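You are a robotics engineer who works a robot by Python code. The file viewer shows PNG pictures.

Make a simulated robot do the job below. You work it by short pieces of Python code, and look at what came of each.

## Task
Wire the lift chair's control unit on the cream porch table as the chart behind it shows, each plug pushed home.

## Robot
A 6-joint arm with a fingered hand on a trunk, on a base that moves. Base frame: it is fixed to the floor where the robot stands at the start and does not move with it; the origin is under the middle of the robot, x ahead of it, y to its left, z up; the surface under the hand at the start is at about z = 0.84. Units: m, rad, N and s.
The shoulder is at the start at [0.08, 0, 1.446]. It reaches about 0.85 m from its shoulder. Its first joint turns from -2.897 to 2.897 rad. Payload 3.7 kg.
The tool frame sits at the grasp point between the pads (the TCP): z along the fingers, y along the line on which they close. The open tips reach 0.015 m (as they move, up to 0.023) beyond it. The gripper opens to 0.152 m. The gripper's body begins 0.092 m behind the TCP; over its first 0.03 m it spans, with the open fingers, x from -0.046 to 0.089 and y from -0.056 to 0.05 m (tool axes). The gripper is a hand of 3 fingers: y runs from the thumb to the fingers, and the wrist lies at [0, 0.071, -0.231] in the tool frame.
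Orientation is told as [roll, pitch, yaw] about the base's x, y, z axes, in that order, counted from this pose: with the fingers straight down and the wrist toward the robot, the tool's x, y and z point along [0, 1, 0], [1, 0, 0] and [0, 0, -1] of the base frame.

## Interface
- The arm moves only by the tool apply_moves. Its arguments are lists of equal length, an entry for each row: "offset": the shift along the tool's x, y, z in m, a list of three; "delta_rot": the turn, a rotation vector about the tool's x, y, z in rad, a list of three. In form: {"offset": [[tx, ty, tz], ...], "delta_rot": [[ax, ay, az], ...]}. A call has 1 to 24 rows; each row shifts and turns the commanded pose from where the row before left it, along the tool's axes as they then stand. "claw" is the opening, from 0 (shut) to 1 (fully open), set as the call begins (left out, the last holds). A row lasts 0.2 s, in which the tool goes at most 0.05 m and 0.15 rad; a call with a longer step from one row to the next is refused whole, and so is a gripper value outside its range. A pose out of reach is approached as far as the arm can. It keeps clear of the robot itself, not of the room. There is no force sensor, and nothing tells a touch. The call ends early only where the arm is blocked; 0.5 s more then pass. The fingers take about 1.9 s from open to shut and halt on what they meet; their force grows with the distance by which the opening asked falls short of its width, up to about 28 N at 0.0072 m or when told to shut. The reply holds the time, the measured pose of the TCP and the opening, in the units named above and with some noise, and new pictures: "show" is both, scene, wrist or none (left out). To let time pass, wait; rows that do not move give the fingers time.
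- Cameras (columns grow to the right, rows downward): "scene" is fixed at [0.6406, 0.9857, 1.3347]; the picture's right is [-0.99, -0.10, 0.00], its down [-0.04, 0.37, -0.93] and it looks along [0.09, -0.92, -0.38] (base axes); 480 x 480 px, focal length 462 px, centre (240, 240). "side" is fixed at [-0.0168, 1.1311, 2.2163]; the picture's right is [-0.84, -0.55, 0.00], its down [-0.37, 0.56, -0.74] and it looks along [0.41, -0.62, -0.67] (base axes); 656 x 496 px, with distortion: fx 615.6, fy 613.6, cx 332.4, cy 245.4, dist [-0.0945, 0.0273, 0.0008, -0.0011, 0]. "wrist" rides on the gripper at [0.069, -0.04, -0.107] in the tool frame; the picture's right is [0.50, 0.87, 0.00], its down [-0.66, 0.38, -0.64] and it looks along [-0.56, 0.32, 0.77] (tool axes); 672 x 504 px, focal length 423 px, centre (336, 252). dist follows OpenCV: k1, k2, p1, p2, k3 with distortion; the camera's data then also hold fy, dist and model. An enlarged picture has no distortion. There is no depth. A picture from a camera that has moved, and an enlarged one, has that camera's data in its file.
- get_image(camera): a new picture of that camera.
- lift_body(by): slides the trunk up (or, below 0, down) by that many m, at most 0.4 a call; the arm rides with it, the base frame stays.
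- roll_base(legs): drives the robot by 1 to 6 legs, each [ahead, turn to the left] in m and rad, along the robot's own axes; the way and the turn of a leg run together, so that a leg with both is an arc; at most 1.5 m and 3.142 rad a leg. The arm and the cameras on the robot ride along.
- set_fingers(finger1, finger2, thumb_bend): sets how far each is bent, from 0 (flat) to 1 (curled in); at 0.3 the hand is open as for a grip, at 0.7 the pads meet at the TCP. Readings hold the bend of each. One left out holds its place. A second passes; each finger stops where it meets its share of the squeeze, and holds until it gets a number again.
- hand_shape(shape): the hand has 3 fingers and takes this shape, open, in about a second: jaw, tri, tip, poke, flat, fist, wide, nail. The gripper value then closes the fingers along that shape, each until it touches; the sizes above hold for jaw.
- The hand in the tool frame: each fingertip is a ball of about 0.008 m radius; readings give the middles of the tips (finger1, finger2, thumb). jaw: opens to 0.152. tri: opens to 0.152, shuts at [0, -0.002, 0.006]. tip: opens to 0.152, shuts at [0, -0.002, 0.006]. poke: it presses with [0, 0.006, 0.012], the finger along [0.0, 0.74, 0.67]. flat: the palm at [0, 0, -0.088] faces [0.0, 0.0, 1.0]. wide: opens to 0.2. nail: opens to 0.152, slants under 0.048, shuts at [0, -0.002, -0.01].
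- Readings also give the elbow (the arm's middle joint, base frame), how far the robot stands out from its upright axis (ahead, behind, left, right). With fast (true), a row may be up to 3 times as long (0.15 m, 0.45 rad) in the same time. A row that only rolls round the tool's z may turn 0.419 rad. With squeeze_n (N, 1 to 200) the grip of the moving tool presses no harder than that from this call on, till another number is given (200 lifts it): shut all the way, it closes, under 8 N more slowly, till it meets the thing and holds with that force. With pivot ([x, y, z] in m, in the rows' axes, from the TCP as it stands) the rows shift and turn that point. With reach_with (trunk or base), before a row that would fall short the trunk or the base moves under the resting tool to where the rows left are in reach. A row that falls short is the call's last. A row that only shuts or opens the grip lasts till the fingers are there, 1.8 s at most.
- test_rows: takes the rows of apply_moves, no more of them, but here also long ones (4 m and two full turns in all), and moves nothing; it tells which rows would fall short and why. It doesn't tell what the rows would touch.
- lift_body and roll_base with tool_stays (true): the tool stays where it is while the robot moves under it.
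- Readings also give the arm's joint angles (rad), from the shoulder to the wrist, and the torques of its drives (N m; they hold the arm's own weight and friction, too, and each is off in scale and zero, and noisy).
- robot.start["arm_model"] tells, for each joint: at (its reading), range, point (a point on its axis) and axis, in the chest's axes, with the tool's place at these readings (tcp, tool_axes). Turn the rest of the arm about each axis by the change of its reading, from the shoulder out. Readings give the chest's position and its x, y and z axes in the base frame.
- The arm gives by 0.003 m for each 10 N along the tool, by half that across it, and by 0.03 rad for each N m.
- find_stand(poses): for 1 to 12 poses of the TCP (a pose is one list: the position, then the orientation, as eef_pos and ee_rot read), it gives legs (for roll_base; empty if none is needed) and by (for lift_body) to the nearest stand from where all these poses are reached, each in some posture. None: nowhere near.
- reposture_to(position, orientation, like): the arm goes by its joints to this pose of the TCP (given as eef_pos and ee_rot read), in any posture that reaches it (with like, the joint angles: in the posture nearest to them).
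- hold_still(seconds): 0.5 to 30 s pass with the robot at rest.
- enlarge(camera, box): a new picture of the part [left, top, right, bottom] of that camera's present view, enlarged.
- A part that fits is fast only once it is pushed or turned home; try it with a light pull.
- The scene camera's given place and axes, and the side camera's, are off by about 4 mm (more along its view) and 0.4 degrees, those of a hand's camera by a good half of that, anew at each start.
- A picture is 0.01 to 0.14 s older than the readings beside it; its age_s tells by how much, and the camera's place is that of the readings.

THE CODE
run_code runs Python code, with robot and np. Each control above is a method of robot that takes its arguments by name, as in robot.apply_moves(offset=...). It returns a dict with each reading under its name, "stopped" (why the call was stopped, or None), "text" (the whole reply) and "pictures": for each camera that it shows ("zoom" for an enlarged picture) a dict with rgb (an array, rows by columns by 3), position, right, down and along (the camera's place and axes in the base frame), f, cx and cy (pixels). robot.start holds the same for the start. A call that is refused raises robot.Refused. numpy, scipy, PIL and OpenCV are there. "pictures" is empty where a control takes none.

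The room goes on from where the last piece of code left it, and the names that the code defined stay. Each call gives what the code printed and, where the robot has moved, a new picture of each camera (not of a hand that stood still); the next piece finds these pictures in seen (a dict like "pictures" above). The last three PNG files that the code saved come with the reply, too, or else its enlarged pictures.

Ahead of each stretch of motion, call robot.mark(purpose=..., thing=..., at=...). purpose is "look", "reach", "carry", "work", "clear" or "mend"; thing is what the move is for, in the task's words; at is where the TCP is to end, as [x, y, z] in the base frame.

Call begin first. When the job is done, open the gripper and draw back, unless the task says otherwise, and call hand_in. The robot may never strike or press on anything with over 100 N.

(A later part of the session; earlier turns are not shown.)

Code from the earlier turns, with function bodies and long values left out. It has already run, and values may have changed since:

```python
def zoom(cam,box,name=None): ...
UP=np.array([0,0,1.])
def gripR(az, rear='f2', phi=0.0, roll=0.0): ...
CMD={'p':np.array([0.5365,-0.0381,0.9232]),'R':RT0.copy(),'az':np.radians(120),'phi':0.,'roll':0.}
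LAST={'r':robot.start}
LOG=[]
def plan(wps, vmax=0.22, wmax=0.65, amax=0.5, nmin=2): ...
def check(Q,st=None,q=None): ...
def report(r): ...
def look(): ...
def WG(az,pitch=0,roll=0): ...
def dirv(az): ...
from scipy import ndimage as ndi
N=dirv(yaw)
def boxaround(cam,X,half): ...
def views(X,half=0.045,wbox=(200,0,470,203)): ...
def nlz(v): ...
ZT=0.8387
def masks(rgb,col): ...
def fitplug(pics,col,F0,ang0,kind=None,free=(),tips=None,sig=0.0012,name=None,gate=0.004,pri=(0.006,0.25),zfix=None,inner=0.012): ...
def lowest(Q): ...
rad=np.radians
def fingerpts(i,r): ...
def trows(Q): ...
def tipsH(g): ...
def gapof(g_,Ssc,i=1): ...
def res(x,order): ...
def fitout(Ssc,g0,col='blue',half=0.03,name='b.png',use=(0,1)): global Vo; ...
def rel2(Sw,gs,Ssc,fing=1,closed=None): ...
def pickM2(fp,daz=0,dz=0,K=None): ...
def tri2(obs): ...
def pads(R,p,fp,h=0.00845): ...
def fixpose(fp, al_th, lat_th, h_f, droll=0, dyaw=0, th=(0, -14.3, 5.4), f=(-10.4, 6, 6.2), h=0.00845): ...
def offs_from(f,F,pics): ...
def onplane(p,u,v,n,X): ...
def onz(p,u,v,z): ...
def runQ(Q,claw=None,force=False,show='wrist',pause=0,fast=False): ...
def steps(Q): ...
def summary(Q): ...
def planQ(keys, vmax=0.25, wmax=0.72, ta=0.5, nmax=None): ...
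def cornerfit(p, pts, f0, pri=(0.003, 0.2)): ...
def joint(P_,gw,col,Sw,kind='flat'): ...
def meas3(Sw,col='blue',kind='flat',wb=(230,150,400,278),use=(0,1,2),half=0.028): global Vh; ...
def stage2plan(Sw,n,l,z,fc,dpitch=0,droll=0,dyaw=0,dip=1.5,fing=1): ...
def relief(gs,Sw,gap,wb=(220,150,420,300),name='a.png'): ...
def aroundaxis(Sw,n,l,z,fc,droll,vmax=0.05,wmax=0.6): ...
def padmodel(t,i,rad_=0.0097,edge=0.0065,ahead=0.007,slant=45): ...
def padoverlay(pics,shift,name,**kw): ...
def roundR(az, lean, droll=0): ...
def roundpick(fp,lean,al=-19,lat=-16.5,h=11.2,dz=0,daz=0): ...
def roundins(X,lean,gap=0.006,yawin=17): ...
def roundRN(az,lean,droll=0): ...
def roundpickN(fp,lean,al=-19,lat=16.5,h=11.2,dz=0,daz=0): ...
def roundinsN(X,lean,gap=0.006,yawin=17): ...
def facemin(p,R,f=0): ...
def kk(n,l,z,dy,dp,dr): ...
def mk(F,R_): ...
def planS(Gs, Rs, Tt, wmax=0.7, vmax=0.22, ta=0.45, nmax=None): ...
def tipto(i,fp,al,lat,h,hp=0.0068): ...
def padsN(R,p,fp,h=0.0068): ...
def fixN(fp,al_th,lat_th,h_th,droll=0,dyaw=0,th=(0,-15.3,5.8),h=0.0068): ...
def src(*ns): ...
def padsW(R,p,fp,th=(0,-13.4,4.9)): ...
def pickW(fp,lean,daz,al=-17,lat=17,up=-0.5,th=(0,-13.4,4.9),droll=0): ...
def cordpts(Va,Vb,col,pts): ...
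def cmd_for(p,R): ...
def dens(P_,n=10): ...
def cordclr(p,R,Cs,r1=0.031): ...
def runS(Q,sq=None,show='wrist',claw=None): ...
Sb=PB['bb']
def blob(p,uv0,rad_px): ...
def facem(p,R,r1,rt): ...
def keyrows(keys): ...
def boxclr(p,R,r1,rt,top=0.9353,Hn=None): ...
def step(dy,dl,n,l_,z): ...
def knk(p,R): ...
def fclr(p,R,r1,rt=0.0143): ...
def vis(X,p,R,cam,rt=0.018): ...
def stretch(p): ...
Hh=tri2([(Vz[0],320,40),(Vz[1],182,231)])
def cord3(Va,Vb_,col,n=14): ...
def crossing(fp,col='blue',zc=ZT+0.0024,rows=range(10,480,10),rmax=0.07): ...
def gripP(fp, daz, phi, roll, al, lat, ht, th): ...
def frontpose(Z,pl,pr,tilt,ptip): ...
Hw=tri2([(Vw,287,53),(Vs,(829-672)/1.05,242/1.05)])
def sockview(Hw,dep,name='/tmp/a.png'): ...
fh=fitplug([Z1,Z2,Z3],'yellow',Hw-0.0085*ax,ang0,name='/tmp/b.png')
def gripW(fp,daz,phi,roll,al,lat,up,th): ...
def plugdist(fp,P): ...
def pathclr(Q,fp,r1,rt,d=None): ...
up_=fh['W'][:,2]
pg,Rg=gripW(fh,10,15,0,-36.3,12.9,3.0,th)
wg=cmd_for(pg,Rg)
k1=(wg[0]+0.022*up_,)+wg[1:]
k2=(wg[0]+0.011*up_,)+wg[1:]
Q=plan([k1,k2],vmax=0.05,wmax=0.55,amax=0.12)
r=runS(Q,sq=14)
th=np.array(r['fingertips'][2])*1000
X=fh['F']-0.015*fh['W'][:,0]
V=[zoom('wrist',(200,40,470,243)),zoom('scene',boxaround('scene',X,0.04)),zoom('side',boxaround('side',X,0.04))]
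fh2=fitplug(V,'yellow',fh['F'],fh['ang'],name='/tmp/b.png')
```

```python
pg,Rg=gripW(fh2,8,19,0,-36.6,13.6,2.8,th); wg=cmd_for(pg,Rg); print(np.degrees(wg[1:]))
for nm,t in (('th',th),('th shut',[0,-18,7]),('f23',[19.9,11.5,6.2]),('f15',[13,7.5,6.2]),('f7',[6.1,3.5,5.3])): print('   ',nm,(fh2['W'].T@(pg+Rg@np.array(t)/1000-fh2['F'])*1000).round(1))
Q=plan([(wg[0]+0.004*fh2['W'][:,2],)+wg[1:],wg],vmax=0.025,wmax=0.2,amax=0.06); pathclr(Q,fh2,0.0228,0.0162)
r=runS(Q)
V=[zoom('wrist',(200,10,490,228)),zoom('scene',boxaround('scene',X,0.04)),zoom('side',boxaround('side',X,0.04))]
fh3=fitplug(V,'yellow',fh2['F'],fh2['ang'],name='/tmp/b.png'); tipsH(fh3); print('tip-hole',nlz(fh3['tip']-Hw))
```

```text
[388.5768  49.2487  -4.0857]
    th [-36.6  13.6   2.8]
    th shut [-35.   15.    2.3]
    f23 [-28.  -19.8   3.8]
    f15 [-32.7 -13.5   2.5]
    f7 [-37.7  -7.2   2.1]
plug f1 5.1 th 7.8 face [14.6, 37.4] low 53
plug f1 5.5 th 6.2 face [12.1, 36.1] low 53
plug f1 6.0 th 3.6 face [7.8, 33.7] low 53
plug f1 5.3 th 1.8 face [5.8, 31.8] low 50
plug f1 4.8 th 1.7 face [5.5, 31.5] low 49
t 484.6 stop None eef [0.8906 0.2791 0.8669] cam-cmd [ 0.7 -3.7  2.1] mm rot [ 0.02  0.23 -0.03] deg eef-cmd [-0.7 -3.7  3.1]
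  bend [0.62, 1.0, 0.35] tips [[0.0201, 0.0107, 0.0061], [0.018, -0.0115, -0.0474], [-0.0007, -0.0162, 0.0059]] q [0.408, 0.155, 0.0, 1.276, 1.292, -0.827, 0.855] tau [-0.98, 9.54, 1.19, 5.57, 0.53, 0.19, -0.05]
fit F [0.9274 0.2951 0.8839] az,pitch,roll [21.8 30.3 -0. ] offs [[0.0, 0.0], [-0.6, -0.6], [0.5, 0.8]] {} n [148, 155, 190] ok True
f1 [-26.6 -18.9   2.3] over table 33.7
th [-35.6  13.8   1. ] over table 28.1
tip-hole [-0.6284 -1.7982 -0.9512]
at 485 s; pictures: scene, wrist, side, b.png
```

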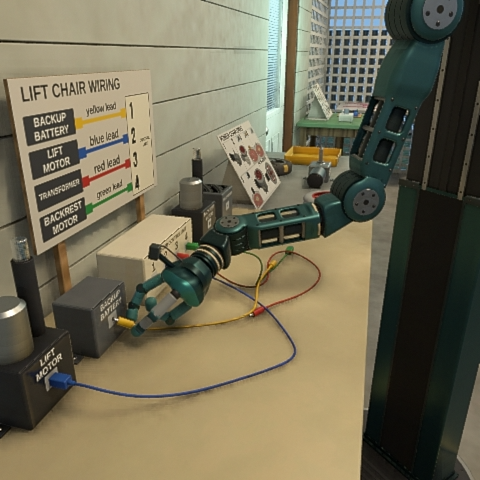

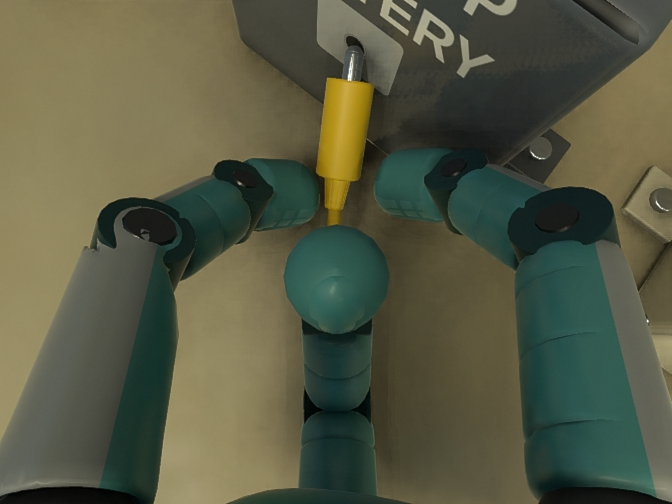

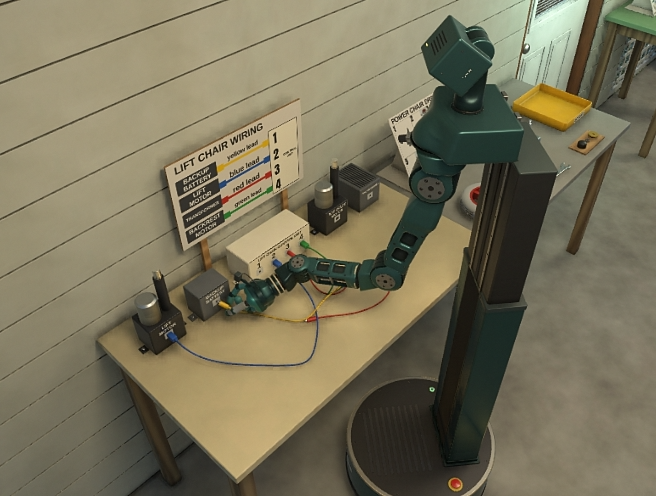

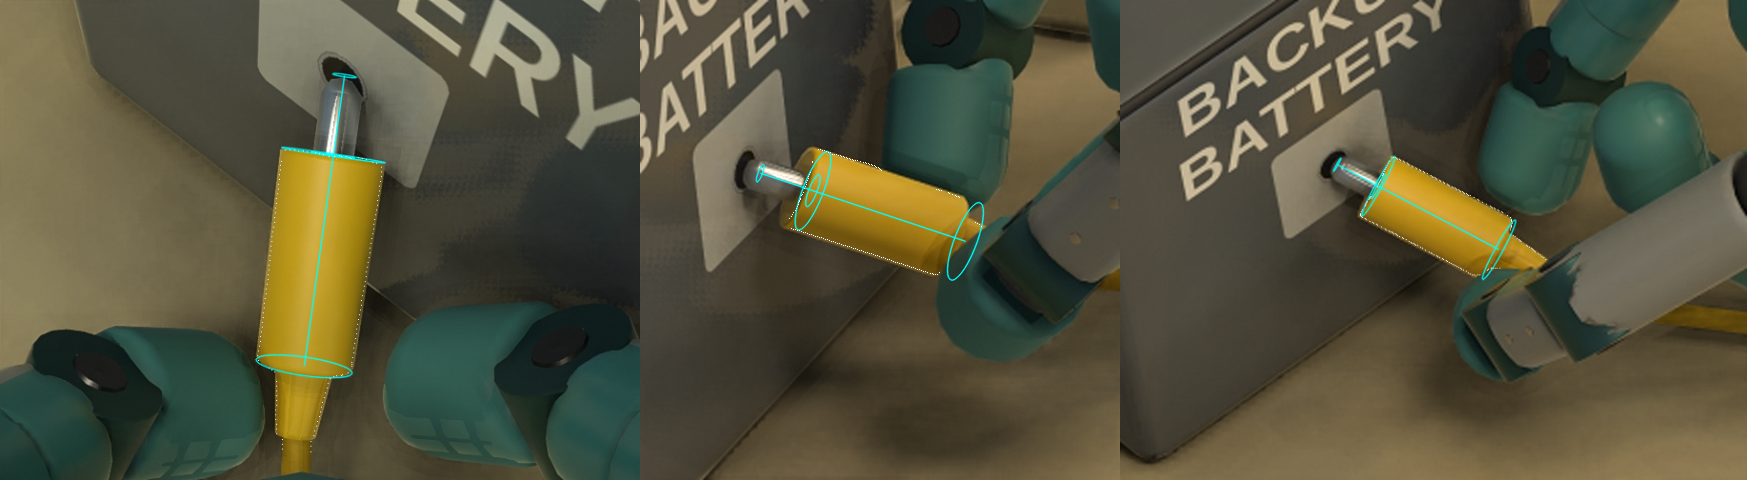

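```python
w=(CMD['p']+fh3['W']@np.array([-1.2,0,2.5])/1000,CMD['az'],CMD['phi'],CMD['roll'])
r=runS(plan([w],vmax=0.02,amax=0.06))
V=[zoom('wrist',(200,10,490,228)),zoom('scene',boxaround('scene',X,0.04)),zoom('side',boxaround('side',X,0.04))]
fh4=fitplug(V,'yellow',fh3['F'],fh3['ang'],name='/tmp/b.png'); tipsH(fh4); print('tip-hole',nlz(fh4['tip']-Hw))
for nm,t in (('th shut',[0,-18,7]),('f15',[13,7.5,6.2]),('f7',[6.1,3.5,5.3])): print('   ',nm,(fh4['W'].T@(LAST['p']+LAST['R']@np.array(t)/1000-fh4['F'])*1000).round(1))
```

```text
t 485.4 stop None eef [0.8878 0.2788 0.8678] cam-cmd [ 1.6 -4.1  3.7] mm rot [0.07 0.26 0.04] deg eef-cmd [-1.3 -3.1  2.4]
  bend [0.62, 1.0, 0.35] tips [[0.0201, 0.0107, 0.0061], [0.018, -0.0115, -0.0474], [-0.0007, -0.0162, 0.0059]] q [0.41, 0.147, 0.0, 1.29, 1.286, -0.829, 0.864] tau [-0.4, 8.2, 1.37, 5.81, 0.39, 0.0, -0.02]
fit F [0.9287 0.2953 0.8851] az,pitch,roll [21.9 30.2 -0. ] offs [[-0.0, 0.0], [-0.4, -1.1], [-1.0, -0.5]] {} n [149, 158, 131] ok True
f1 [-28.3 -19.3   5.4] over table 36.8
th [-37.2  13.5   4.1] over table 31.2
tip-hole [ 0.651  -1.3527  0.2306]
    th shut [-35.6  14.9   3.5]
    f15 [-33.3 -13.6   3.8]
    f7 [-38.3  -7.3   3.4]
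at 485 s; pictures: scene, wrist, side, b.png
```

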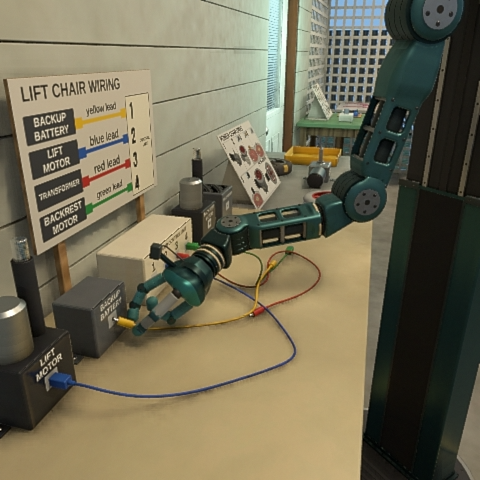

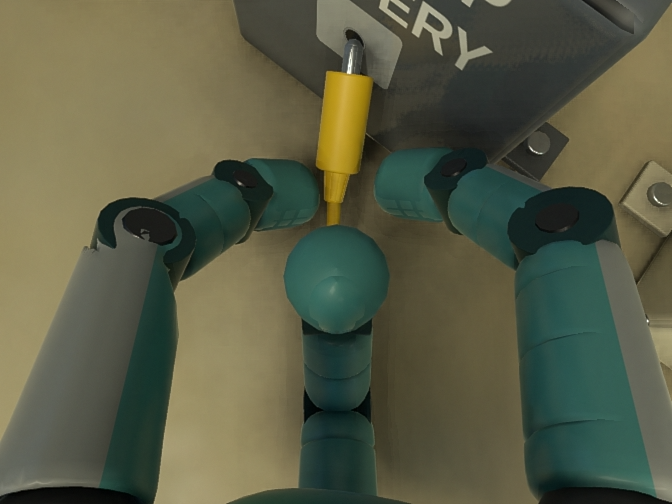

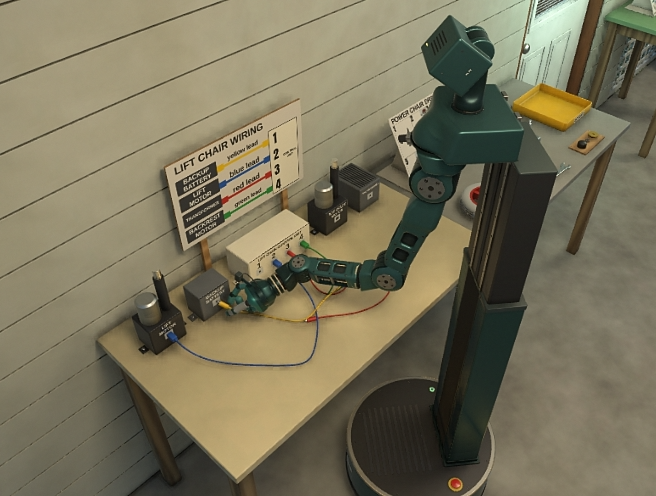

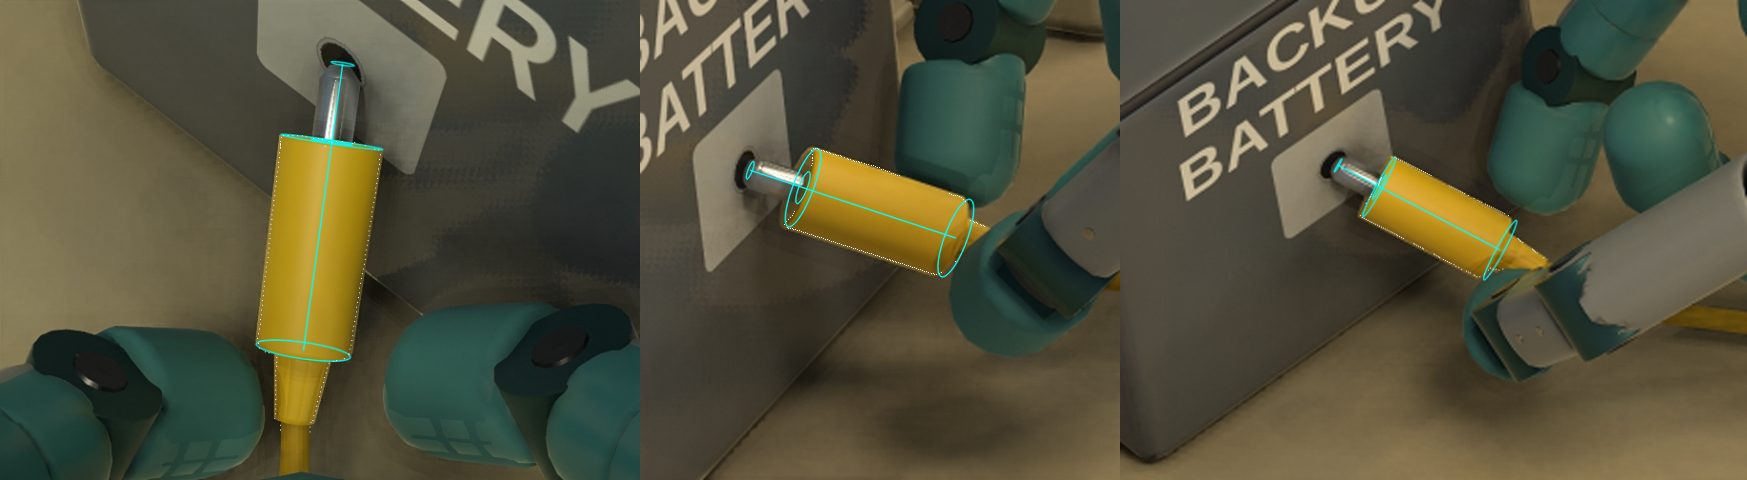

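```python
w=(CMD['p']+fh4['W']@np.array([1.7,0,-0.4])/1000,CMD['az'],CMD['phi'],CMD['roll'])
r=runS(plan([w],vmax=0.02,amax=0.06),show='none')
robot.mark(purpose='work',thing='yellow lead plug',at=w[0].tolist())
r=robot.set_fingers(finger1=0.725); report(r); look(); REF=LOG[-1]
V=[zoom('wrist',(200,10,490,228)),zoom('scene',boxaround('scene',X,0.04)),zoom('side',boxaround('side',X,0.04))]
fh5=fitplug(V,'yellow',fh4['F'],fh4['ang'],name='/tmp/b.png'); tipsH(fh5); print('tip-hole',nlz(fh5['tip']-Hw))
```

```text
t 485.9 stop None eef [0.8895 0.2794 0.8685] eef-cmd [-1.2 -3.1  2.6]
  bend [0.62, 1.0, 0.35] tips [[0.0201, 0.0107, 0.0061], [0.018, -0.0115, -0.0474], [-0.0007, -0.0162, 0.0059]] q [0.408, 0.15, 0.0, 1.29, 1.285, -0.827, 0.867] tau [-0.81, 8.49, 1.4, 5.27, 0.4, 0.21, -0.05]
t 487.0 stop None eef [0.8894 0.2794 0.8684] eef-cmd [-1.3 -3.1  2.5]
  bend [0.71, 1.0, 0.35] tips [[0.006, 0.0041, 0.0044], [0.018, -0.0115, -0.0474], [-0.0007, -0.0162, 0.0059]] q [0.408, 0.15, 0.0, 1.29, 1.285, -0.827, 0.867] tau [-0.41, 8.24, 1.21, 6.0, 0.52, 0.05, -0.08]
cam-cmd [ 1.1 -2.4  3.7] rot [-0.04  0.12  0.02]
fit F [0.9238 0.3005 0.8915] az,pitch,roll [21.1 19.5 -0. ] offs [[0.0, -0.0], [0.0, 0.0], [0.0, 0.0]] {} n [166, 0, 0] ok True
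f1 [-36.6 -13.3 -10.2] over table 30.9
th [-35.1   8.   -9.9] over table 31.7
tip-hole [-4.4067  3.2964  5.0321]
at 487 s; pictures: scene, wrist, side, b.png
```

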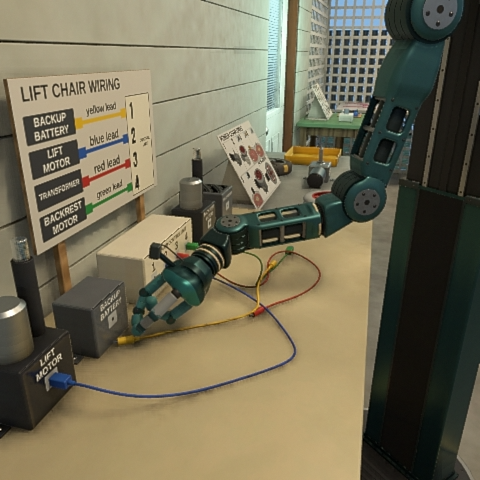

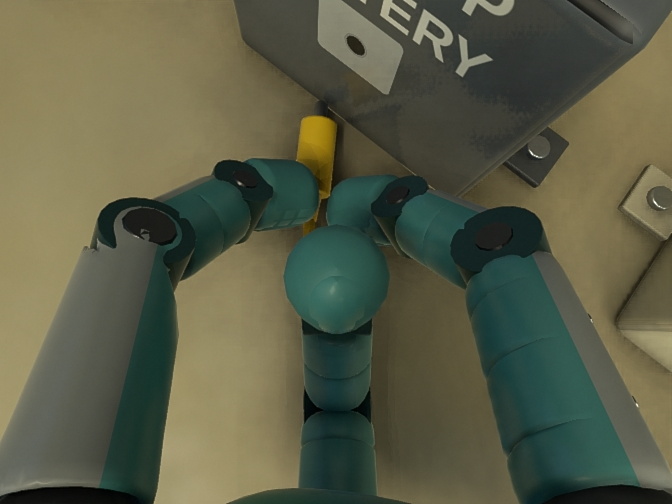

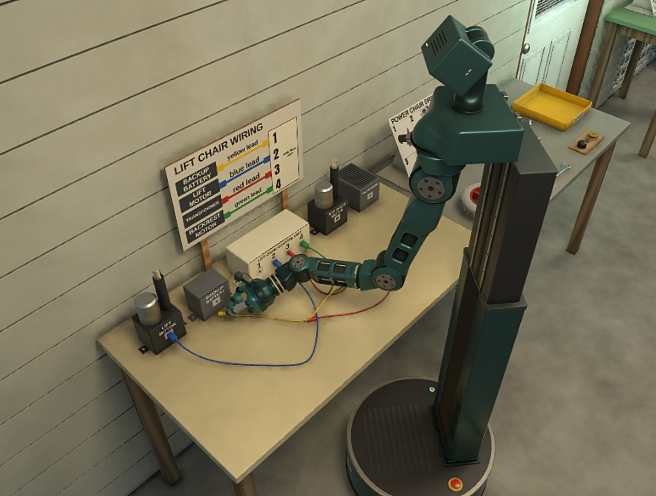

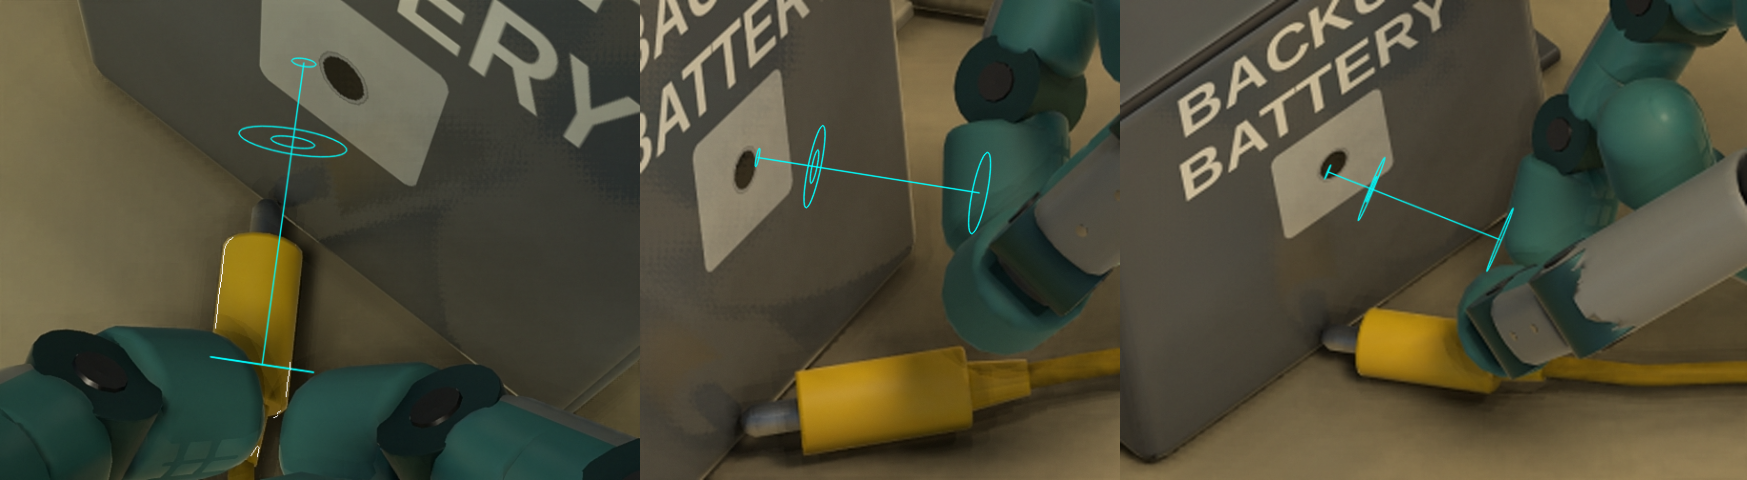

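```python
pw=look(); X=onz(pw,319,119,ZT+0.0068); X2=onz(pw,313,190,ZT+0.0068); az0=np.arctan2(*(X-X2)[[1,0]]); print(X,np.degrees(az0))
fyU=fitplug(views(X,wbox=(210,70,430,235)),'yellow',X,[az0,0,0],name='/tmp/b.png'); print('tip to face',nlz(fyU['tip']-Hh),'F',nlz(fyU['F']-Hh))
th=np.array([0,-15.5,6.0])
for daz,phi,al in ((-10,31,-18),(-12,31,-18),(-14,31,-18)):
    pg,Rg=gripP(fyU,daz,phi,0.5,al,15.4,12.6,th); wg=cmd_for(pg,Rg); print(daz,phi,al,fclr(pg,Rg,0.022,0.016)); 
    for nm,t in (('th',th),('f22',[19,11,6.2]),('f17',[14.7,8.5,6.5])): print('   ',nm,(fyU['W'].T@(pg+Rg@np.array(t)/1000-fyU['F'])*1000).round(1),'table %.1f'%(((pg+Rg@np.array(t)/1000)[2]-ZT)*1000))
```

```text
cam-cmd [ 1.1 -2.4  3.7] rot [-0.04  0.12  0.02]
[0.9311 0.3074 0.8455] 24.48891667506356
fit F [0.9284 0.3061 0.8472] az,pitch,roll [23.   0.5 -0. ] offs [[-0.0, -0.0], [0.4, -0.7], [-0.6, 0.1]] {} n [133, 170, 174] ok True
tip to face [ -0.4442  10.9398 -41.6602] F [ -8.3318   5.8273 -41.7502]
-10 31 -18 [1.8, 21.5]
    th [-18.   15.4   4.2] table 12.6
    f22 [-20.8 -17.1   5.5] table 13.8
    f17 [-22.  -12.5   4. ] table 12.3
-12 31 -18 [3.3, 21.4]
    th [-18.   15.4   4.2] table 12.6
    f22 [-21.9 -16.9   5.5] table 13.8
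    f17 [-22.9 -12.3   4. ] table 12.3
-14 31 -18 [4.8, 21.3]
    th [-18.   15.4   4.2] table 12.6
    f22 [-23.  -16.8   5.5] table 13.8
    f17 [-23.9 -12.1   4. ] table 12.3
at 487 s; pictures: b.png
```

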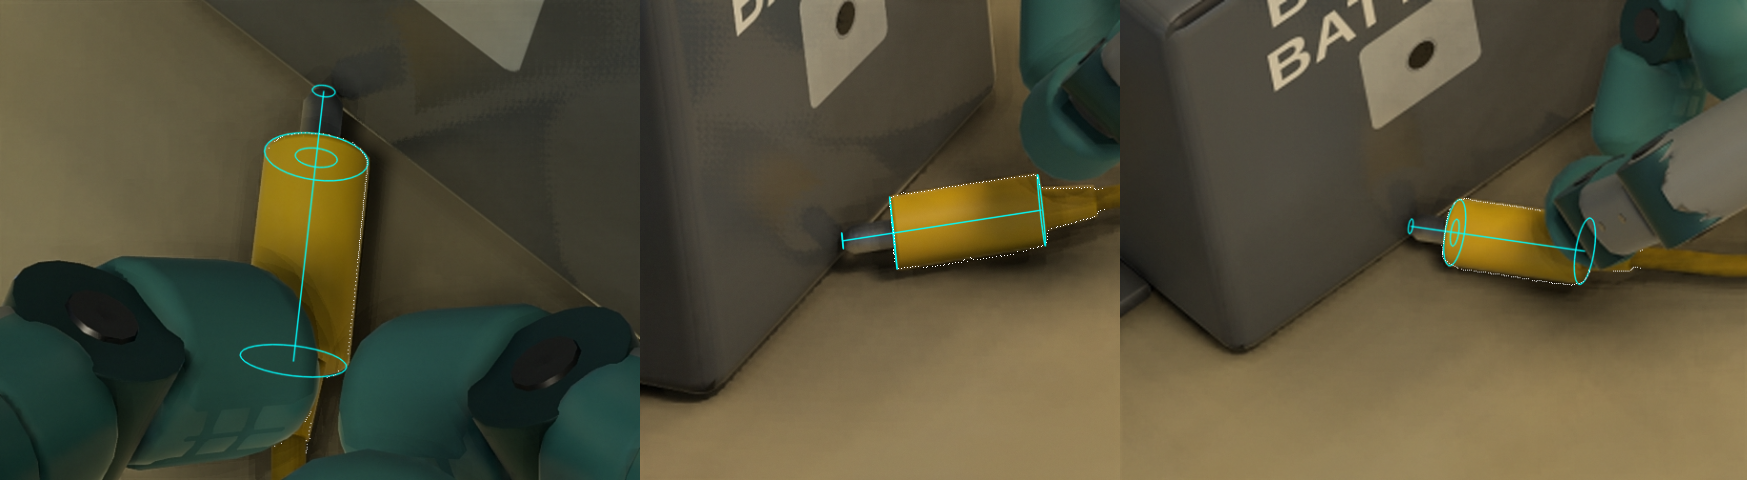

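```python
pg,Rg=gripP(fyU,-13,31,0.5,-18,15.6,12.7,th); wg=cmd_for(pg,Rg); wg=(wg[0]-0.0008*UP,)+wg[1:]
robot.mark(purpose='mend',thing='yellow lead plug',at=wg[0].tolist())
r=robot.set_fingers(finger1=0.63); report(r)
Q=plan([(wg[0]+UP*0.016-0.003*N,)+wg[1:],wg],vmax=0.05,wmax=0.45,amax=0.12); pathclr(Q,fyU,0.022,0.016)
r=runS(Q,sq=7)
th=np.array(r['fingertips'][2])*1000
fyV=fitplug(views(fyU['F']),'yellow',fyU['F'],fyU['ang'],name='/tmp/b.png'); tipsH(fyV); padsW(LAST['R'],LAST['p'],fyV,th=th)
def blueline():
    pwv=zoom('scene',(150,300,330,420)); m,_=masks(pwv['rgb'],'blue'); pts=[]
    for u_ in range(20,m.shape[1]-60,15):
        v_=np.nonzero(m[:,u_])[0]; v_=v_[v_>m.shape[0]*0.45]
        if len(v_): pts.append(onz(pwv,u_+.5,v_.mean()+.5,ZT+0.0024))
    return np.array(pts)
pts=blueline(); print(np.round(pts[6:16],4))
```

```text
t 488.3 stop None eef [0.8894 0.2794 0.8684] eef-cmd [-1.3 -3.1  2.5]
  bend [0.63, 1.0, 0.35] tips [[0.018, 0.0098, 0.0055], [0.018, -0.0115, -0.0474], [-0.0007, -0.0162, 0.0059]] q [0.408, 0.15, 0.0, 1.29, 1.285, -0.827, 0.867] tau [-0.23, 8.68, 0.85, 5.69, 0.61, 0.18, -0.11]
plug f1 23.5 th 10.5 face [6.2, 31.1] low 53
plug f1 21.8 th 10.1 face [6.5, 30.4] low 57
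plug f1 19.4 th 10.0 face [6.9, 29.3] low 59
plug f1 16.9 th 10.5 face [7.3, 28.2] low 60
plug f1 14.4 th 11.1 face [7.7, 27.0] low 61
plug f1 11.6 th 11.5 face [7.8, 25.4] low 61
plug f1 5.9 th 5.9 face [5.7, 22.9] low 54
plug f1 2.7 th 2.0 face [4.6, 21.8] low 47
plug f1 2.1 th 1.1 face [4.2, 21.4] low 45
t 490.5 stop None eef [0.8976 0.2976 0.8537] cam-cmd [ 1.6 -3.7  4.5] mm rot [ 0.43  0.01 -0.09] deg eef-cmd [ 0.2 -3.3  5.8]
  bend [0.63, 1.0, 0.35] tips [[0.019, 0.0109, 0.0065], [0.018, -0.0115, -0.0474], [-0.0007, -0.0162, 0.0059]] q [0.241, 0.264, 0.0, 1.257, 0.705, -0.614, 1.787] tau [1.1, 8.67, 1.44, 5.4, 0.05, 0.43, -0.12]
fit F [0.9287 0.3048 0.8455] az,pitch,roll [22.8  0.1 -0. ] offs [[0.0, -0.0], [0.7, -0.1], [-0.5, 0.4]] {} n [154, 245, 187] ok True
f1 [-22.1 -16.8   6.8] over table 13.5
th [-17.9  16.5   6. ] over table 12.8
th now [-17.9  16.5   6. ]
th shut [-16.   17.    5.9]
f1 r27 [-21.1 -21.6   8.3]
f1 r20 [-22.7 -14.9   6.6]
f1 r11 [-24.7  -6.4   4.4]
[[0.7725 0.4167 0.8411]
 [0.7644 0.4132 0.8411]
 [0.7561 0.4097 0.8411]
 [0.748  0.4053 0.8411]
 [0.7398 0.4009 0.8411]
 [0.7315 0.3965 0.8411]
 [0.7233 0.3911 0.8411]
 [0.7149 0.3861 0.8411]
 [0.7063 0.3815 0.8411]
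 [0.6978 0.3759 0.8411]]
at 490 s; pictures: scene, wrist, side, b.png
```

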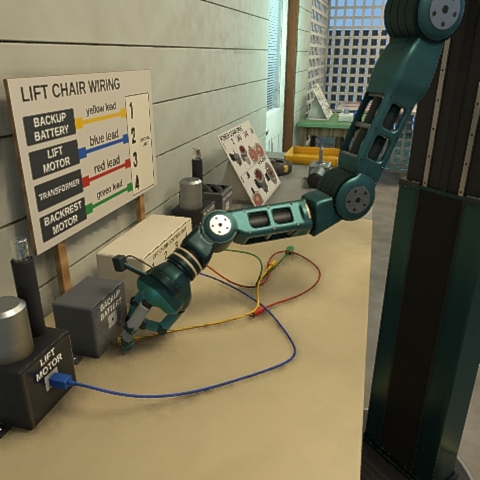

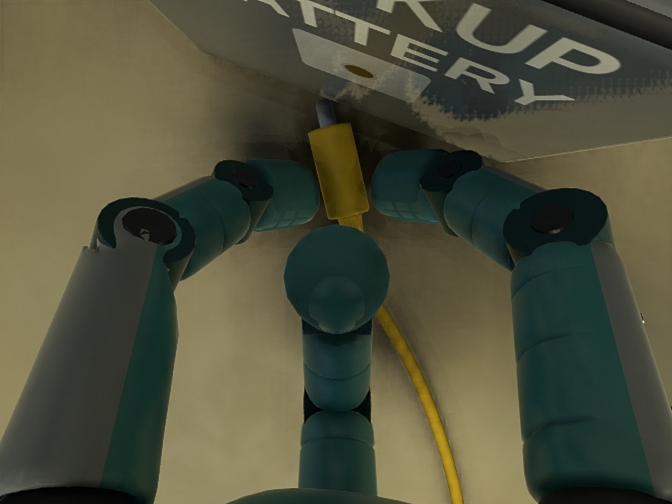

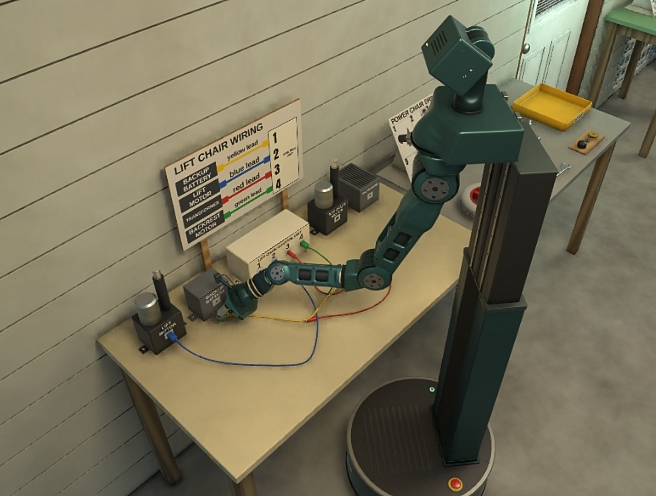

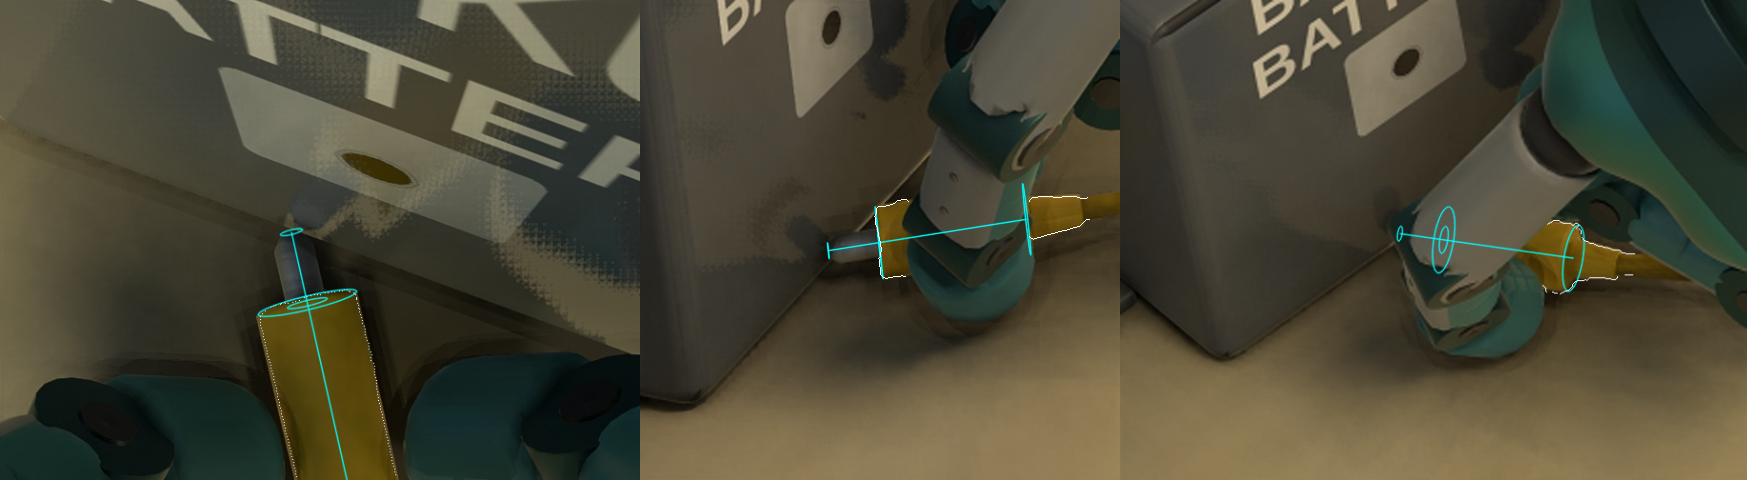

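```python
MID=np.array([0.0064,-0.0053,0.0067])
def toprop(Cx,azh,phi,roll,ht,via,off=(0.0007,-0.0035,0.0048),ahead=1.5,vmax=0.22,wmax=0.72,amax=0.6,lift=0.011):
    # hand path that lifts straight, then sets the pinch over the point Cx of a cord
    az=rad(azh); az+=2*np.pi*np.round((CMD['az']-az)/2/np.pi); R=gripR(az,'f2',rad(phi),rad(roll)); X=np.r_[Cx[:2],ZT+ht/1000]+dirv(az)*ahead/1000; p=X-R@MID-np.array(off)
    wps=[(CMD['p']+lift*UP+via[0],CMD['az'],CMD['phi'],CMD['roll'])]
    for f,dv in via[1:]: wps.append((CMD['p']+f*(p-CMD['p'])+np.array(dv),CMD['az']+f*(az-CMD['az']),CMD['phi']+f*(rad(phi)-CMD['phi']),CMD['roll']+f*(rad(roll)-CMD['roll'])))
    wps+= [(p+0.006*UP+0.03*(CMD['p']-p),az+0.03*(CMD['az']-az),rad(phi),rad(roll)),(p,az,rad(phi),rad(roll))]
    return plan(wps,vmax=vmax,wmax=wmax,amax=amax)
xc=0.742; C=np.array([xc,np.interp(xc,pts[::-1,0],pts[::-1,1])-0.0002,ZT]); print(C)
Q=toprop(C,66,31,0.3,18.5,[-0.002*N,(0.2,[0,-0.004,0.011]),(0.6,[0,0.006,0.010])]); summary(Q)
for k in Q[:3]: print(fclr(k[:3]+LAST['p']-CMD['p'],gripR(k[3],'f2',k[4],k[5]),0.015,0.018),((k[:3]-CMD['p'])*1000).round(1))
```

```text
[0.742  0.4019 0.8387]
9 {'n': 9, 'margin': 0.659, 'err': 0.0, 'jump': 0.13, 'q': array([ 0.16,  0.23,  1.32,  1.05, -1.35,  1.14])} max step (np.float64(0.0298), np.float64(0.142))
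low [56. 57. 57. 58. 58. 58. 58. 57. 51.]
face [ 12.  31.  55.  82. 110. 137. 157. 171. 176.]
j2 min 0.21 j6 min -1.35
every row is in reach
fingertips at the 
[10.8, 22.9] [-2.3  0.4 11.1]
[26.9, 43.9] [-19.8   8.7  11.9]
[47.6, 70.5] [-41.5  21.7  12.5]
at 490 s; pictures: scene, wrist, side
```

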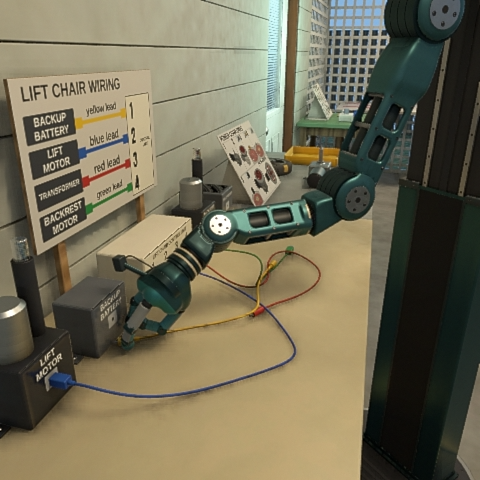

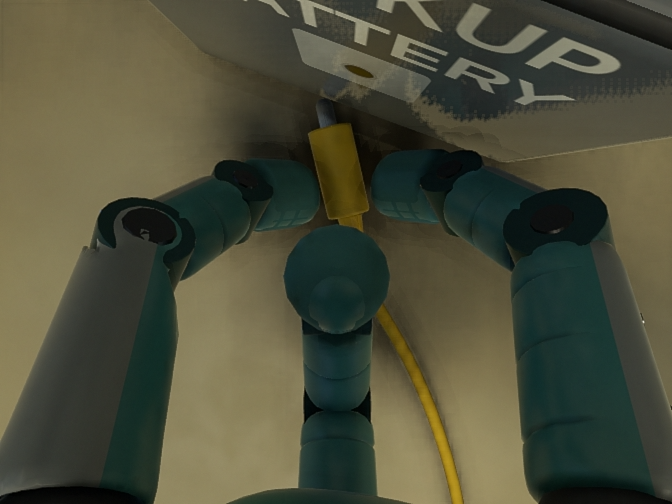

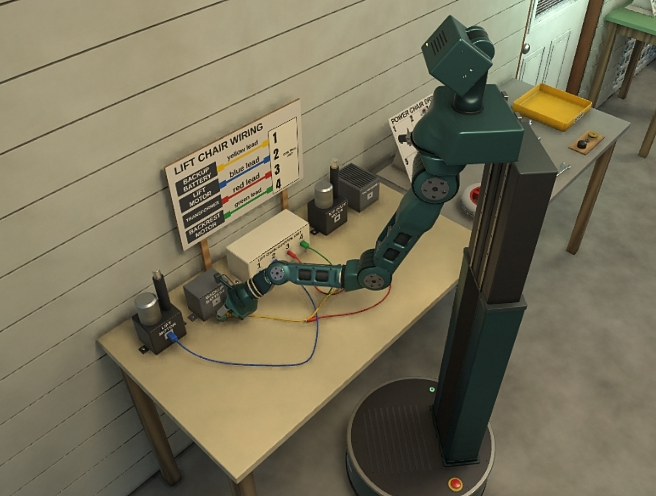

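```python
k0=np.r_[CMD['p']+0.004*UP-0.0005*N,CMD['az'],CMD['phi'],CMD['roll']]; Q=np.vstack([k0,Q])
r=robot.set_fingers(finger1=0.675); report(r)
robot.mark(purpose='mend',thing='yellow lead plug',at=Q[-1,:3].tolist())
r=runS(Q)
def inhand(al=19.3,h=7,daz=0,pitch=4):
    az=CMD['az']+rad(daz); az=(az+np.pi)%(2*np.pi)-np.pi; W=WG(az,rad(pitch),0); return LAST['p']+LAST['R']@MID+W@np.array([al,0,-h])/1000,np.array([az,rad(pitch),0])
F,ang=inhand()
fyX=fitplug(views(F),'yellow',F,ang,name='/tmp/b.png'); tipsH(fyX); crossing(fyX)
```

```text
t 491.8 stop None eef [0.8977 0.2971 0.8539] eef-cmd [ 0.3 -3.8  6. ]
  bend [0.65, 1.0, 0.35] tips [[0.0156, 0.0089, 0.0069], [0.018, -0.0115, -0.0474], [-0.0007, -0.0162, 0.0059]] q [0.241, 0.264, 0.0, 1.257, 0.702, -0.614, 1.789] tau [-0.83, 8.91, 1.38, 4.87, 0.17, 0.15, 0.35]
t 494.3 stop None eef [0.7396 0.3954 0.8583] cam-cmd [ 1.2 -2.   3.9] mm rot [ 0.32 -0.05  0.19] deg eef-cmd [ 0.7 -1.2  4.4]
  bend [0.66, 1.0, 0.35] tips [[0.014, 0.007, 0.0071], [0.018, -0.0115, -0.0474], [-0.0007, -0.0162, 0.0059]] q [0.155, 0.223, 0.0, 1.342, 1.054, -1.358, 1.148] tau [-0.1, 9.8, 0.75, 5.01, 0.75, 0.04, -0.02]
fit F [0.7511 0.4228 0.8508] az,pitch,roll [66.  4.  0.] offs [[0.0, 0.0], [0.0, 0.0], [0.0, 0.0]] {} n [0, 0, 0] ok False
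f1 [-18.7 -14.4   6.7] over table 17.5
th [-20.3  13.    7.5] over table 18.1
crossing at -22.9, angle -33.0, x range -77.0 41.0
at 494 s; pictures: scene, wrist, side, b.png
```

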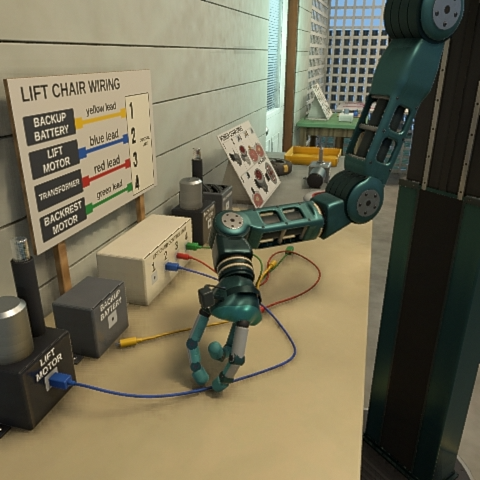

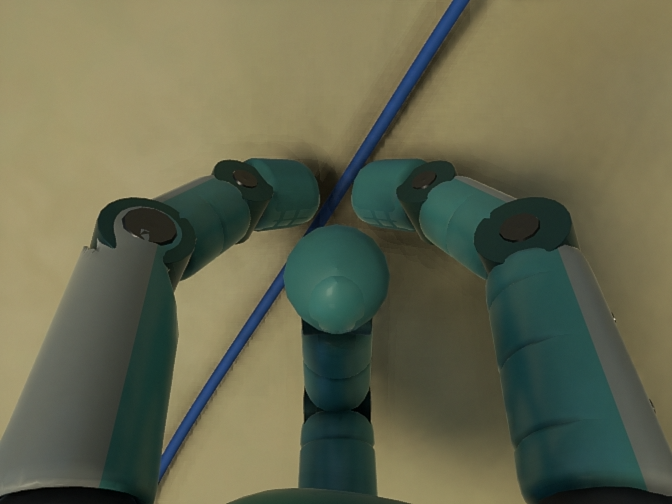

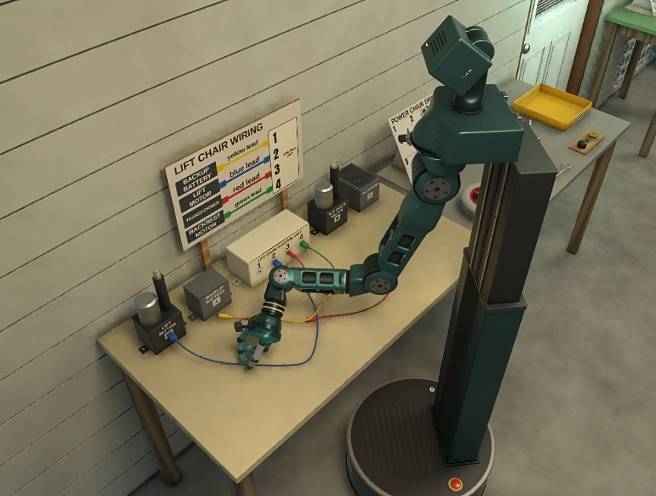

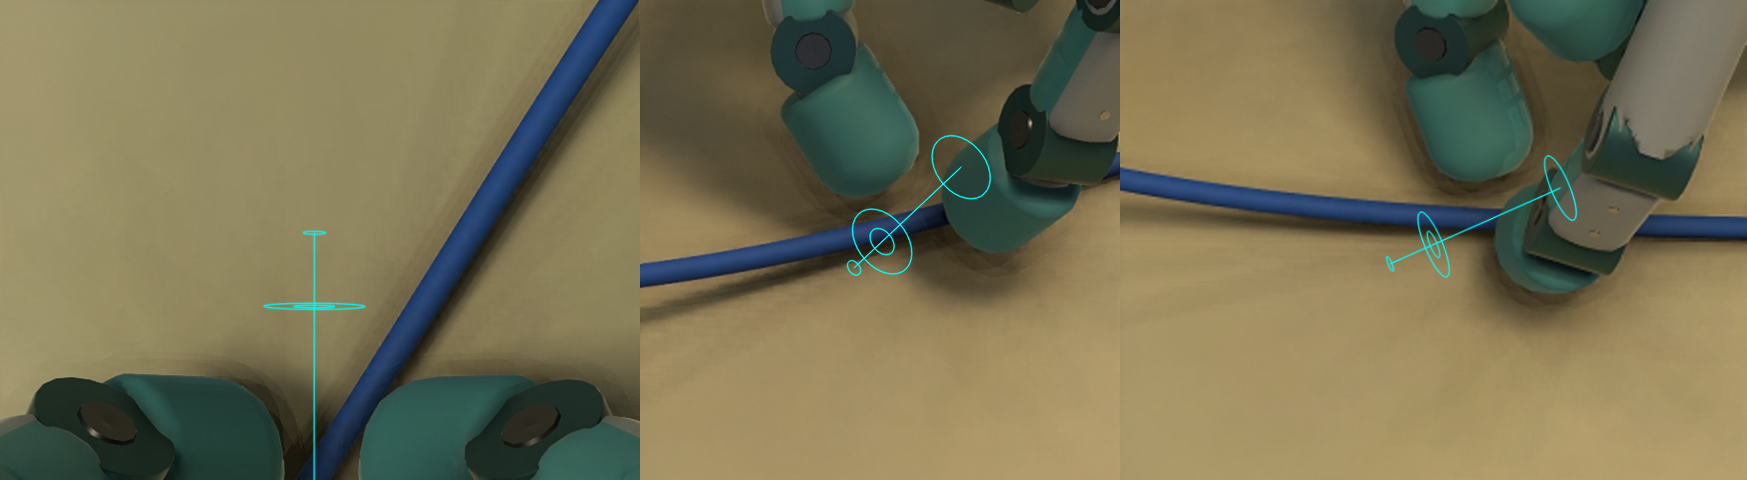

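```python
ps=zoom('scene',boxaround('scene',np.array([0.91,0.30,0.845]),0.06)); pd=zoom('side',boxaround('side',np.array([0.91,0.30,0.845]),0.06))
m,_=masks(ps['rgb'],'yellow'); vv,uu=np.nonzero(ndi.binary_erosion(m,iterations=10)); X=onz(ps,uu.min()-10,vv[uu<uu.min()+4].mean(),ZT+0.0068); X2=onz(ps,uu.max()+10,vv[uu>uu.max()-4].mean(),ZT+0.0068); az0=np.arctan2(*(X-X2)[[1,0]]); print(X,np.degrees(az0))
fyU=fitplug([ps,pd],'yellow',X,[az0,0,0],name='/tmp/b.png',zfix=ZT+0.0068); print('tip to face',nlz(fyU['tip']-Sb))
```

```text
[0.9254 0.3058 0.8455] 15.827078995959296
fit F [0.9226 0.3107 0.8455] az,pitch,roll [24.2 -0.6 -0. ] offs [[-0.0, -0.0], [0.0, 0.6]] {} n [193, 186] ok True
tip to face [ -8.9963  16.021  -42.5258]
at 494 s; pictures: b.png
```

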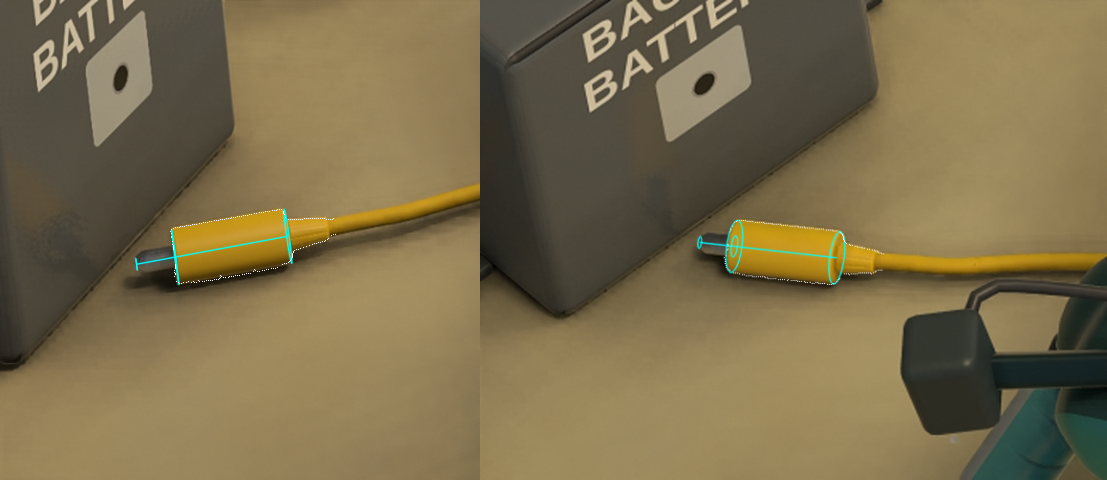

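```python
fyU['F']=fyU['F']+[-0.001,0.001,0]; th=np.array([0,-16.2,5.9])
pg,Rg=gripP(fyU,-7,31,0,-19,15.8,12.7,th); print(fclr(pg,Rg,0.022,0.016)); LAST['p']=CMD['p']+np.array([0.0012,-0.0036,0.0045]); wg=cmd_for(pg,Rg)
robot.mark(purpose='mend',thing='yellow lead plug',at=wg[0].tolist())
r=robot.set_fingers(finger1=0.63); report(r)
mid_=(0.5*(CMD['p']+wg[0])+0.028*UP,0.5*(CMD['az']+wg[1]),wg[2],wg[3])
Q=plan([(CMD['p']+0.012*UP,CMD['az'],CMD['phi'],CMD['roll']),mid_,(wg[0]+UP*0.022-0.004*N,)+wg[1:],(wg[0]+UP*0.012,)+wg[1:]],vmax=0.18,wmax=0.65,amax=0.35); summary(Q)
r=runS(Q,sq=11); th=np.array(r['fingertips'][2])*1000
fyV=fitplug(views(fyU['F']),'yellow',fyU['F'],fyU['ang'],name='/tmp/b.png'); tipsH(fyV)
```

```text
[7.5, 30.4]
t 495.4 stop None eef [0.7398 0.395  0.8582] eef-cmd [ 0.9 -1.6  4.3]
  bend [0.63, 1.0, 0.35] tips [[0.018, 0.0102, 0.0066], [0.018, -0.0115, -0.0474], [-0.0007, -0.0162, 0.0059]] q [0.155, 0.223, 0.0, 1.34, 1.054, -1.358, 1.15] tau [-0.14, 9.55, 1.15, 5.08, 0.72, 0.22, -0.04]
10 {'n': 10, 'margin': 0.645, 'err': 0.0, 'jump': 0.1, 'q': array([ 0.27,  0.28,  1.27,  0.78, -0.75,  1.66])} max step (np.float64(0.0267), np.float64(0.128))
low [57. 68. 72. 74. 75. 75. 73. 70. 63. 56.]
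face [176. 168. 151. 130. 104.  79.  55.  33.  18.  17.]
j2 min 0.21 j6 min -1.36
every row is in reach
fingertips at the 
t 498.0 stop None eef [0.8896 0.3014 0.8625] cam-cmd [ 0.  -3.4  3.3] mm rot [0.05 0.31 0.01] deg eef-cmd [-1.6 -4.2  2.7]
  bend [0.63, 1.0, 0.35] tips [[0.0178, 0.0109, 0.007], [0.018, -0.0115, -0.0474], [-0.0007, -0.0162, 0.0059]] q [0.269, 0.265, 0.0, 1.307, 0.77, -0.766, 1.682] tau [-0.8, 10.05, 1.01, 6.64, 0.34, 0.64, -0.08]
fit F [0.9216 0.3111 0.8464] az,pitch,roll [24.8  0.  -0. ] offs [[-0.0, -0.0], [0.9, -0.3], [0.3, 0.6]] {} n [153, 134, 188] ok True
f1 [-21.8 -15.1  15.6] over table 23.4
th [-20.   17.7  15.4] over table 23.1
at 498 s; pictures: scene, wrist, side, b.png
```

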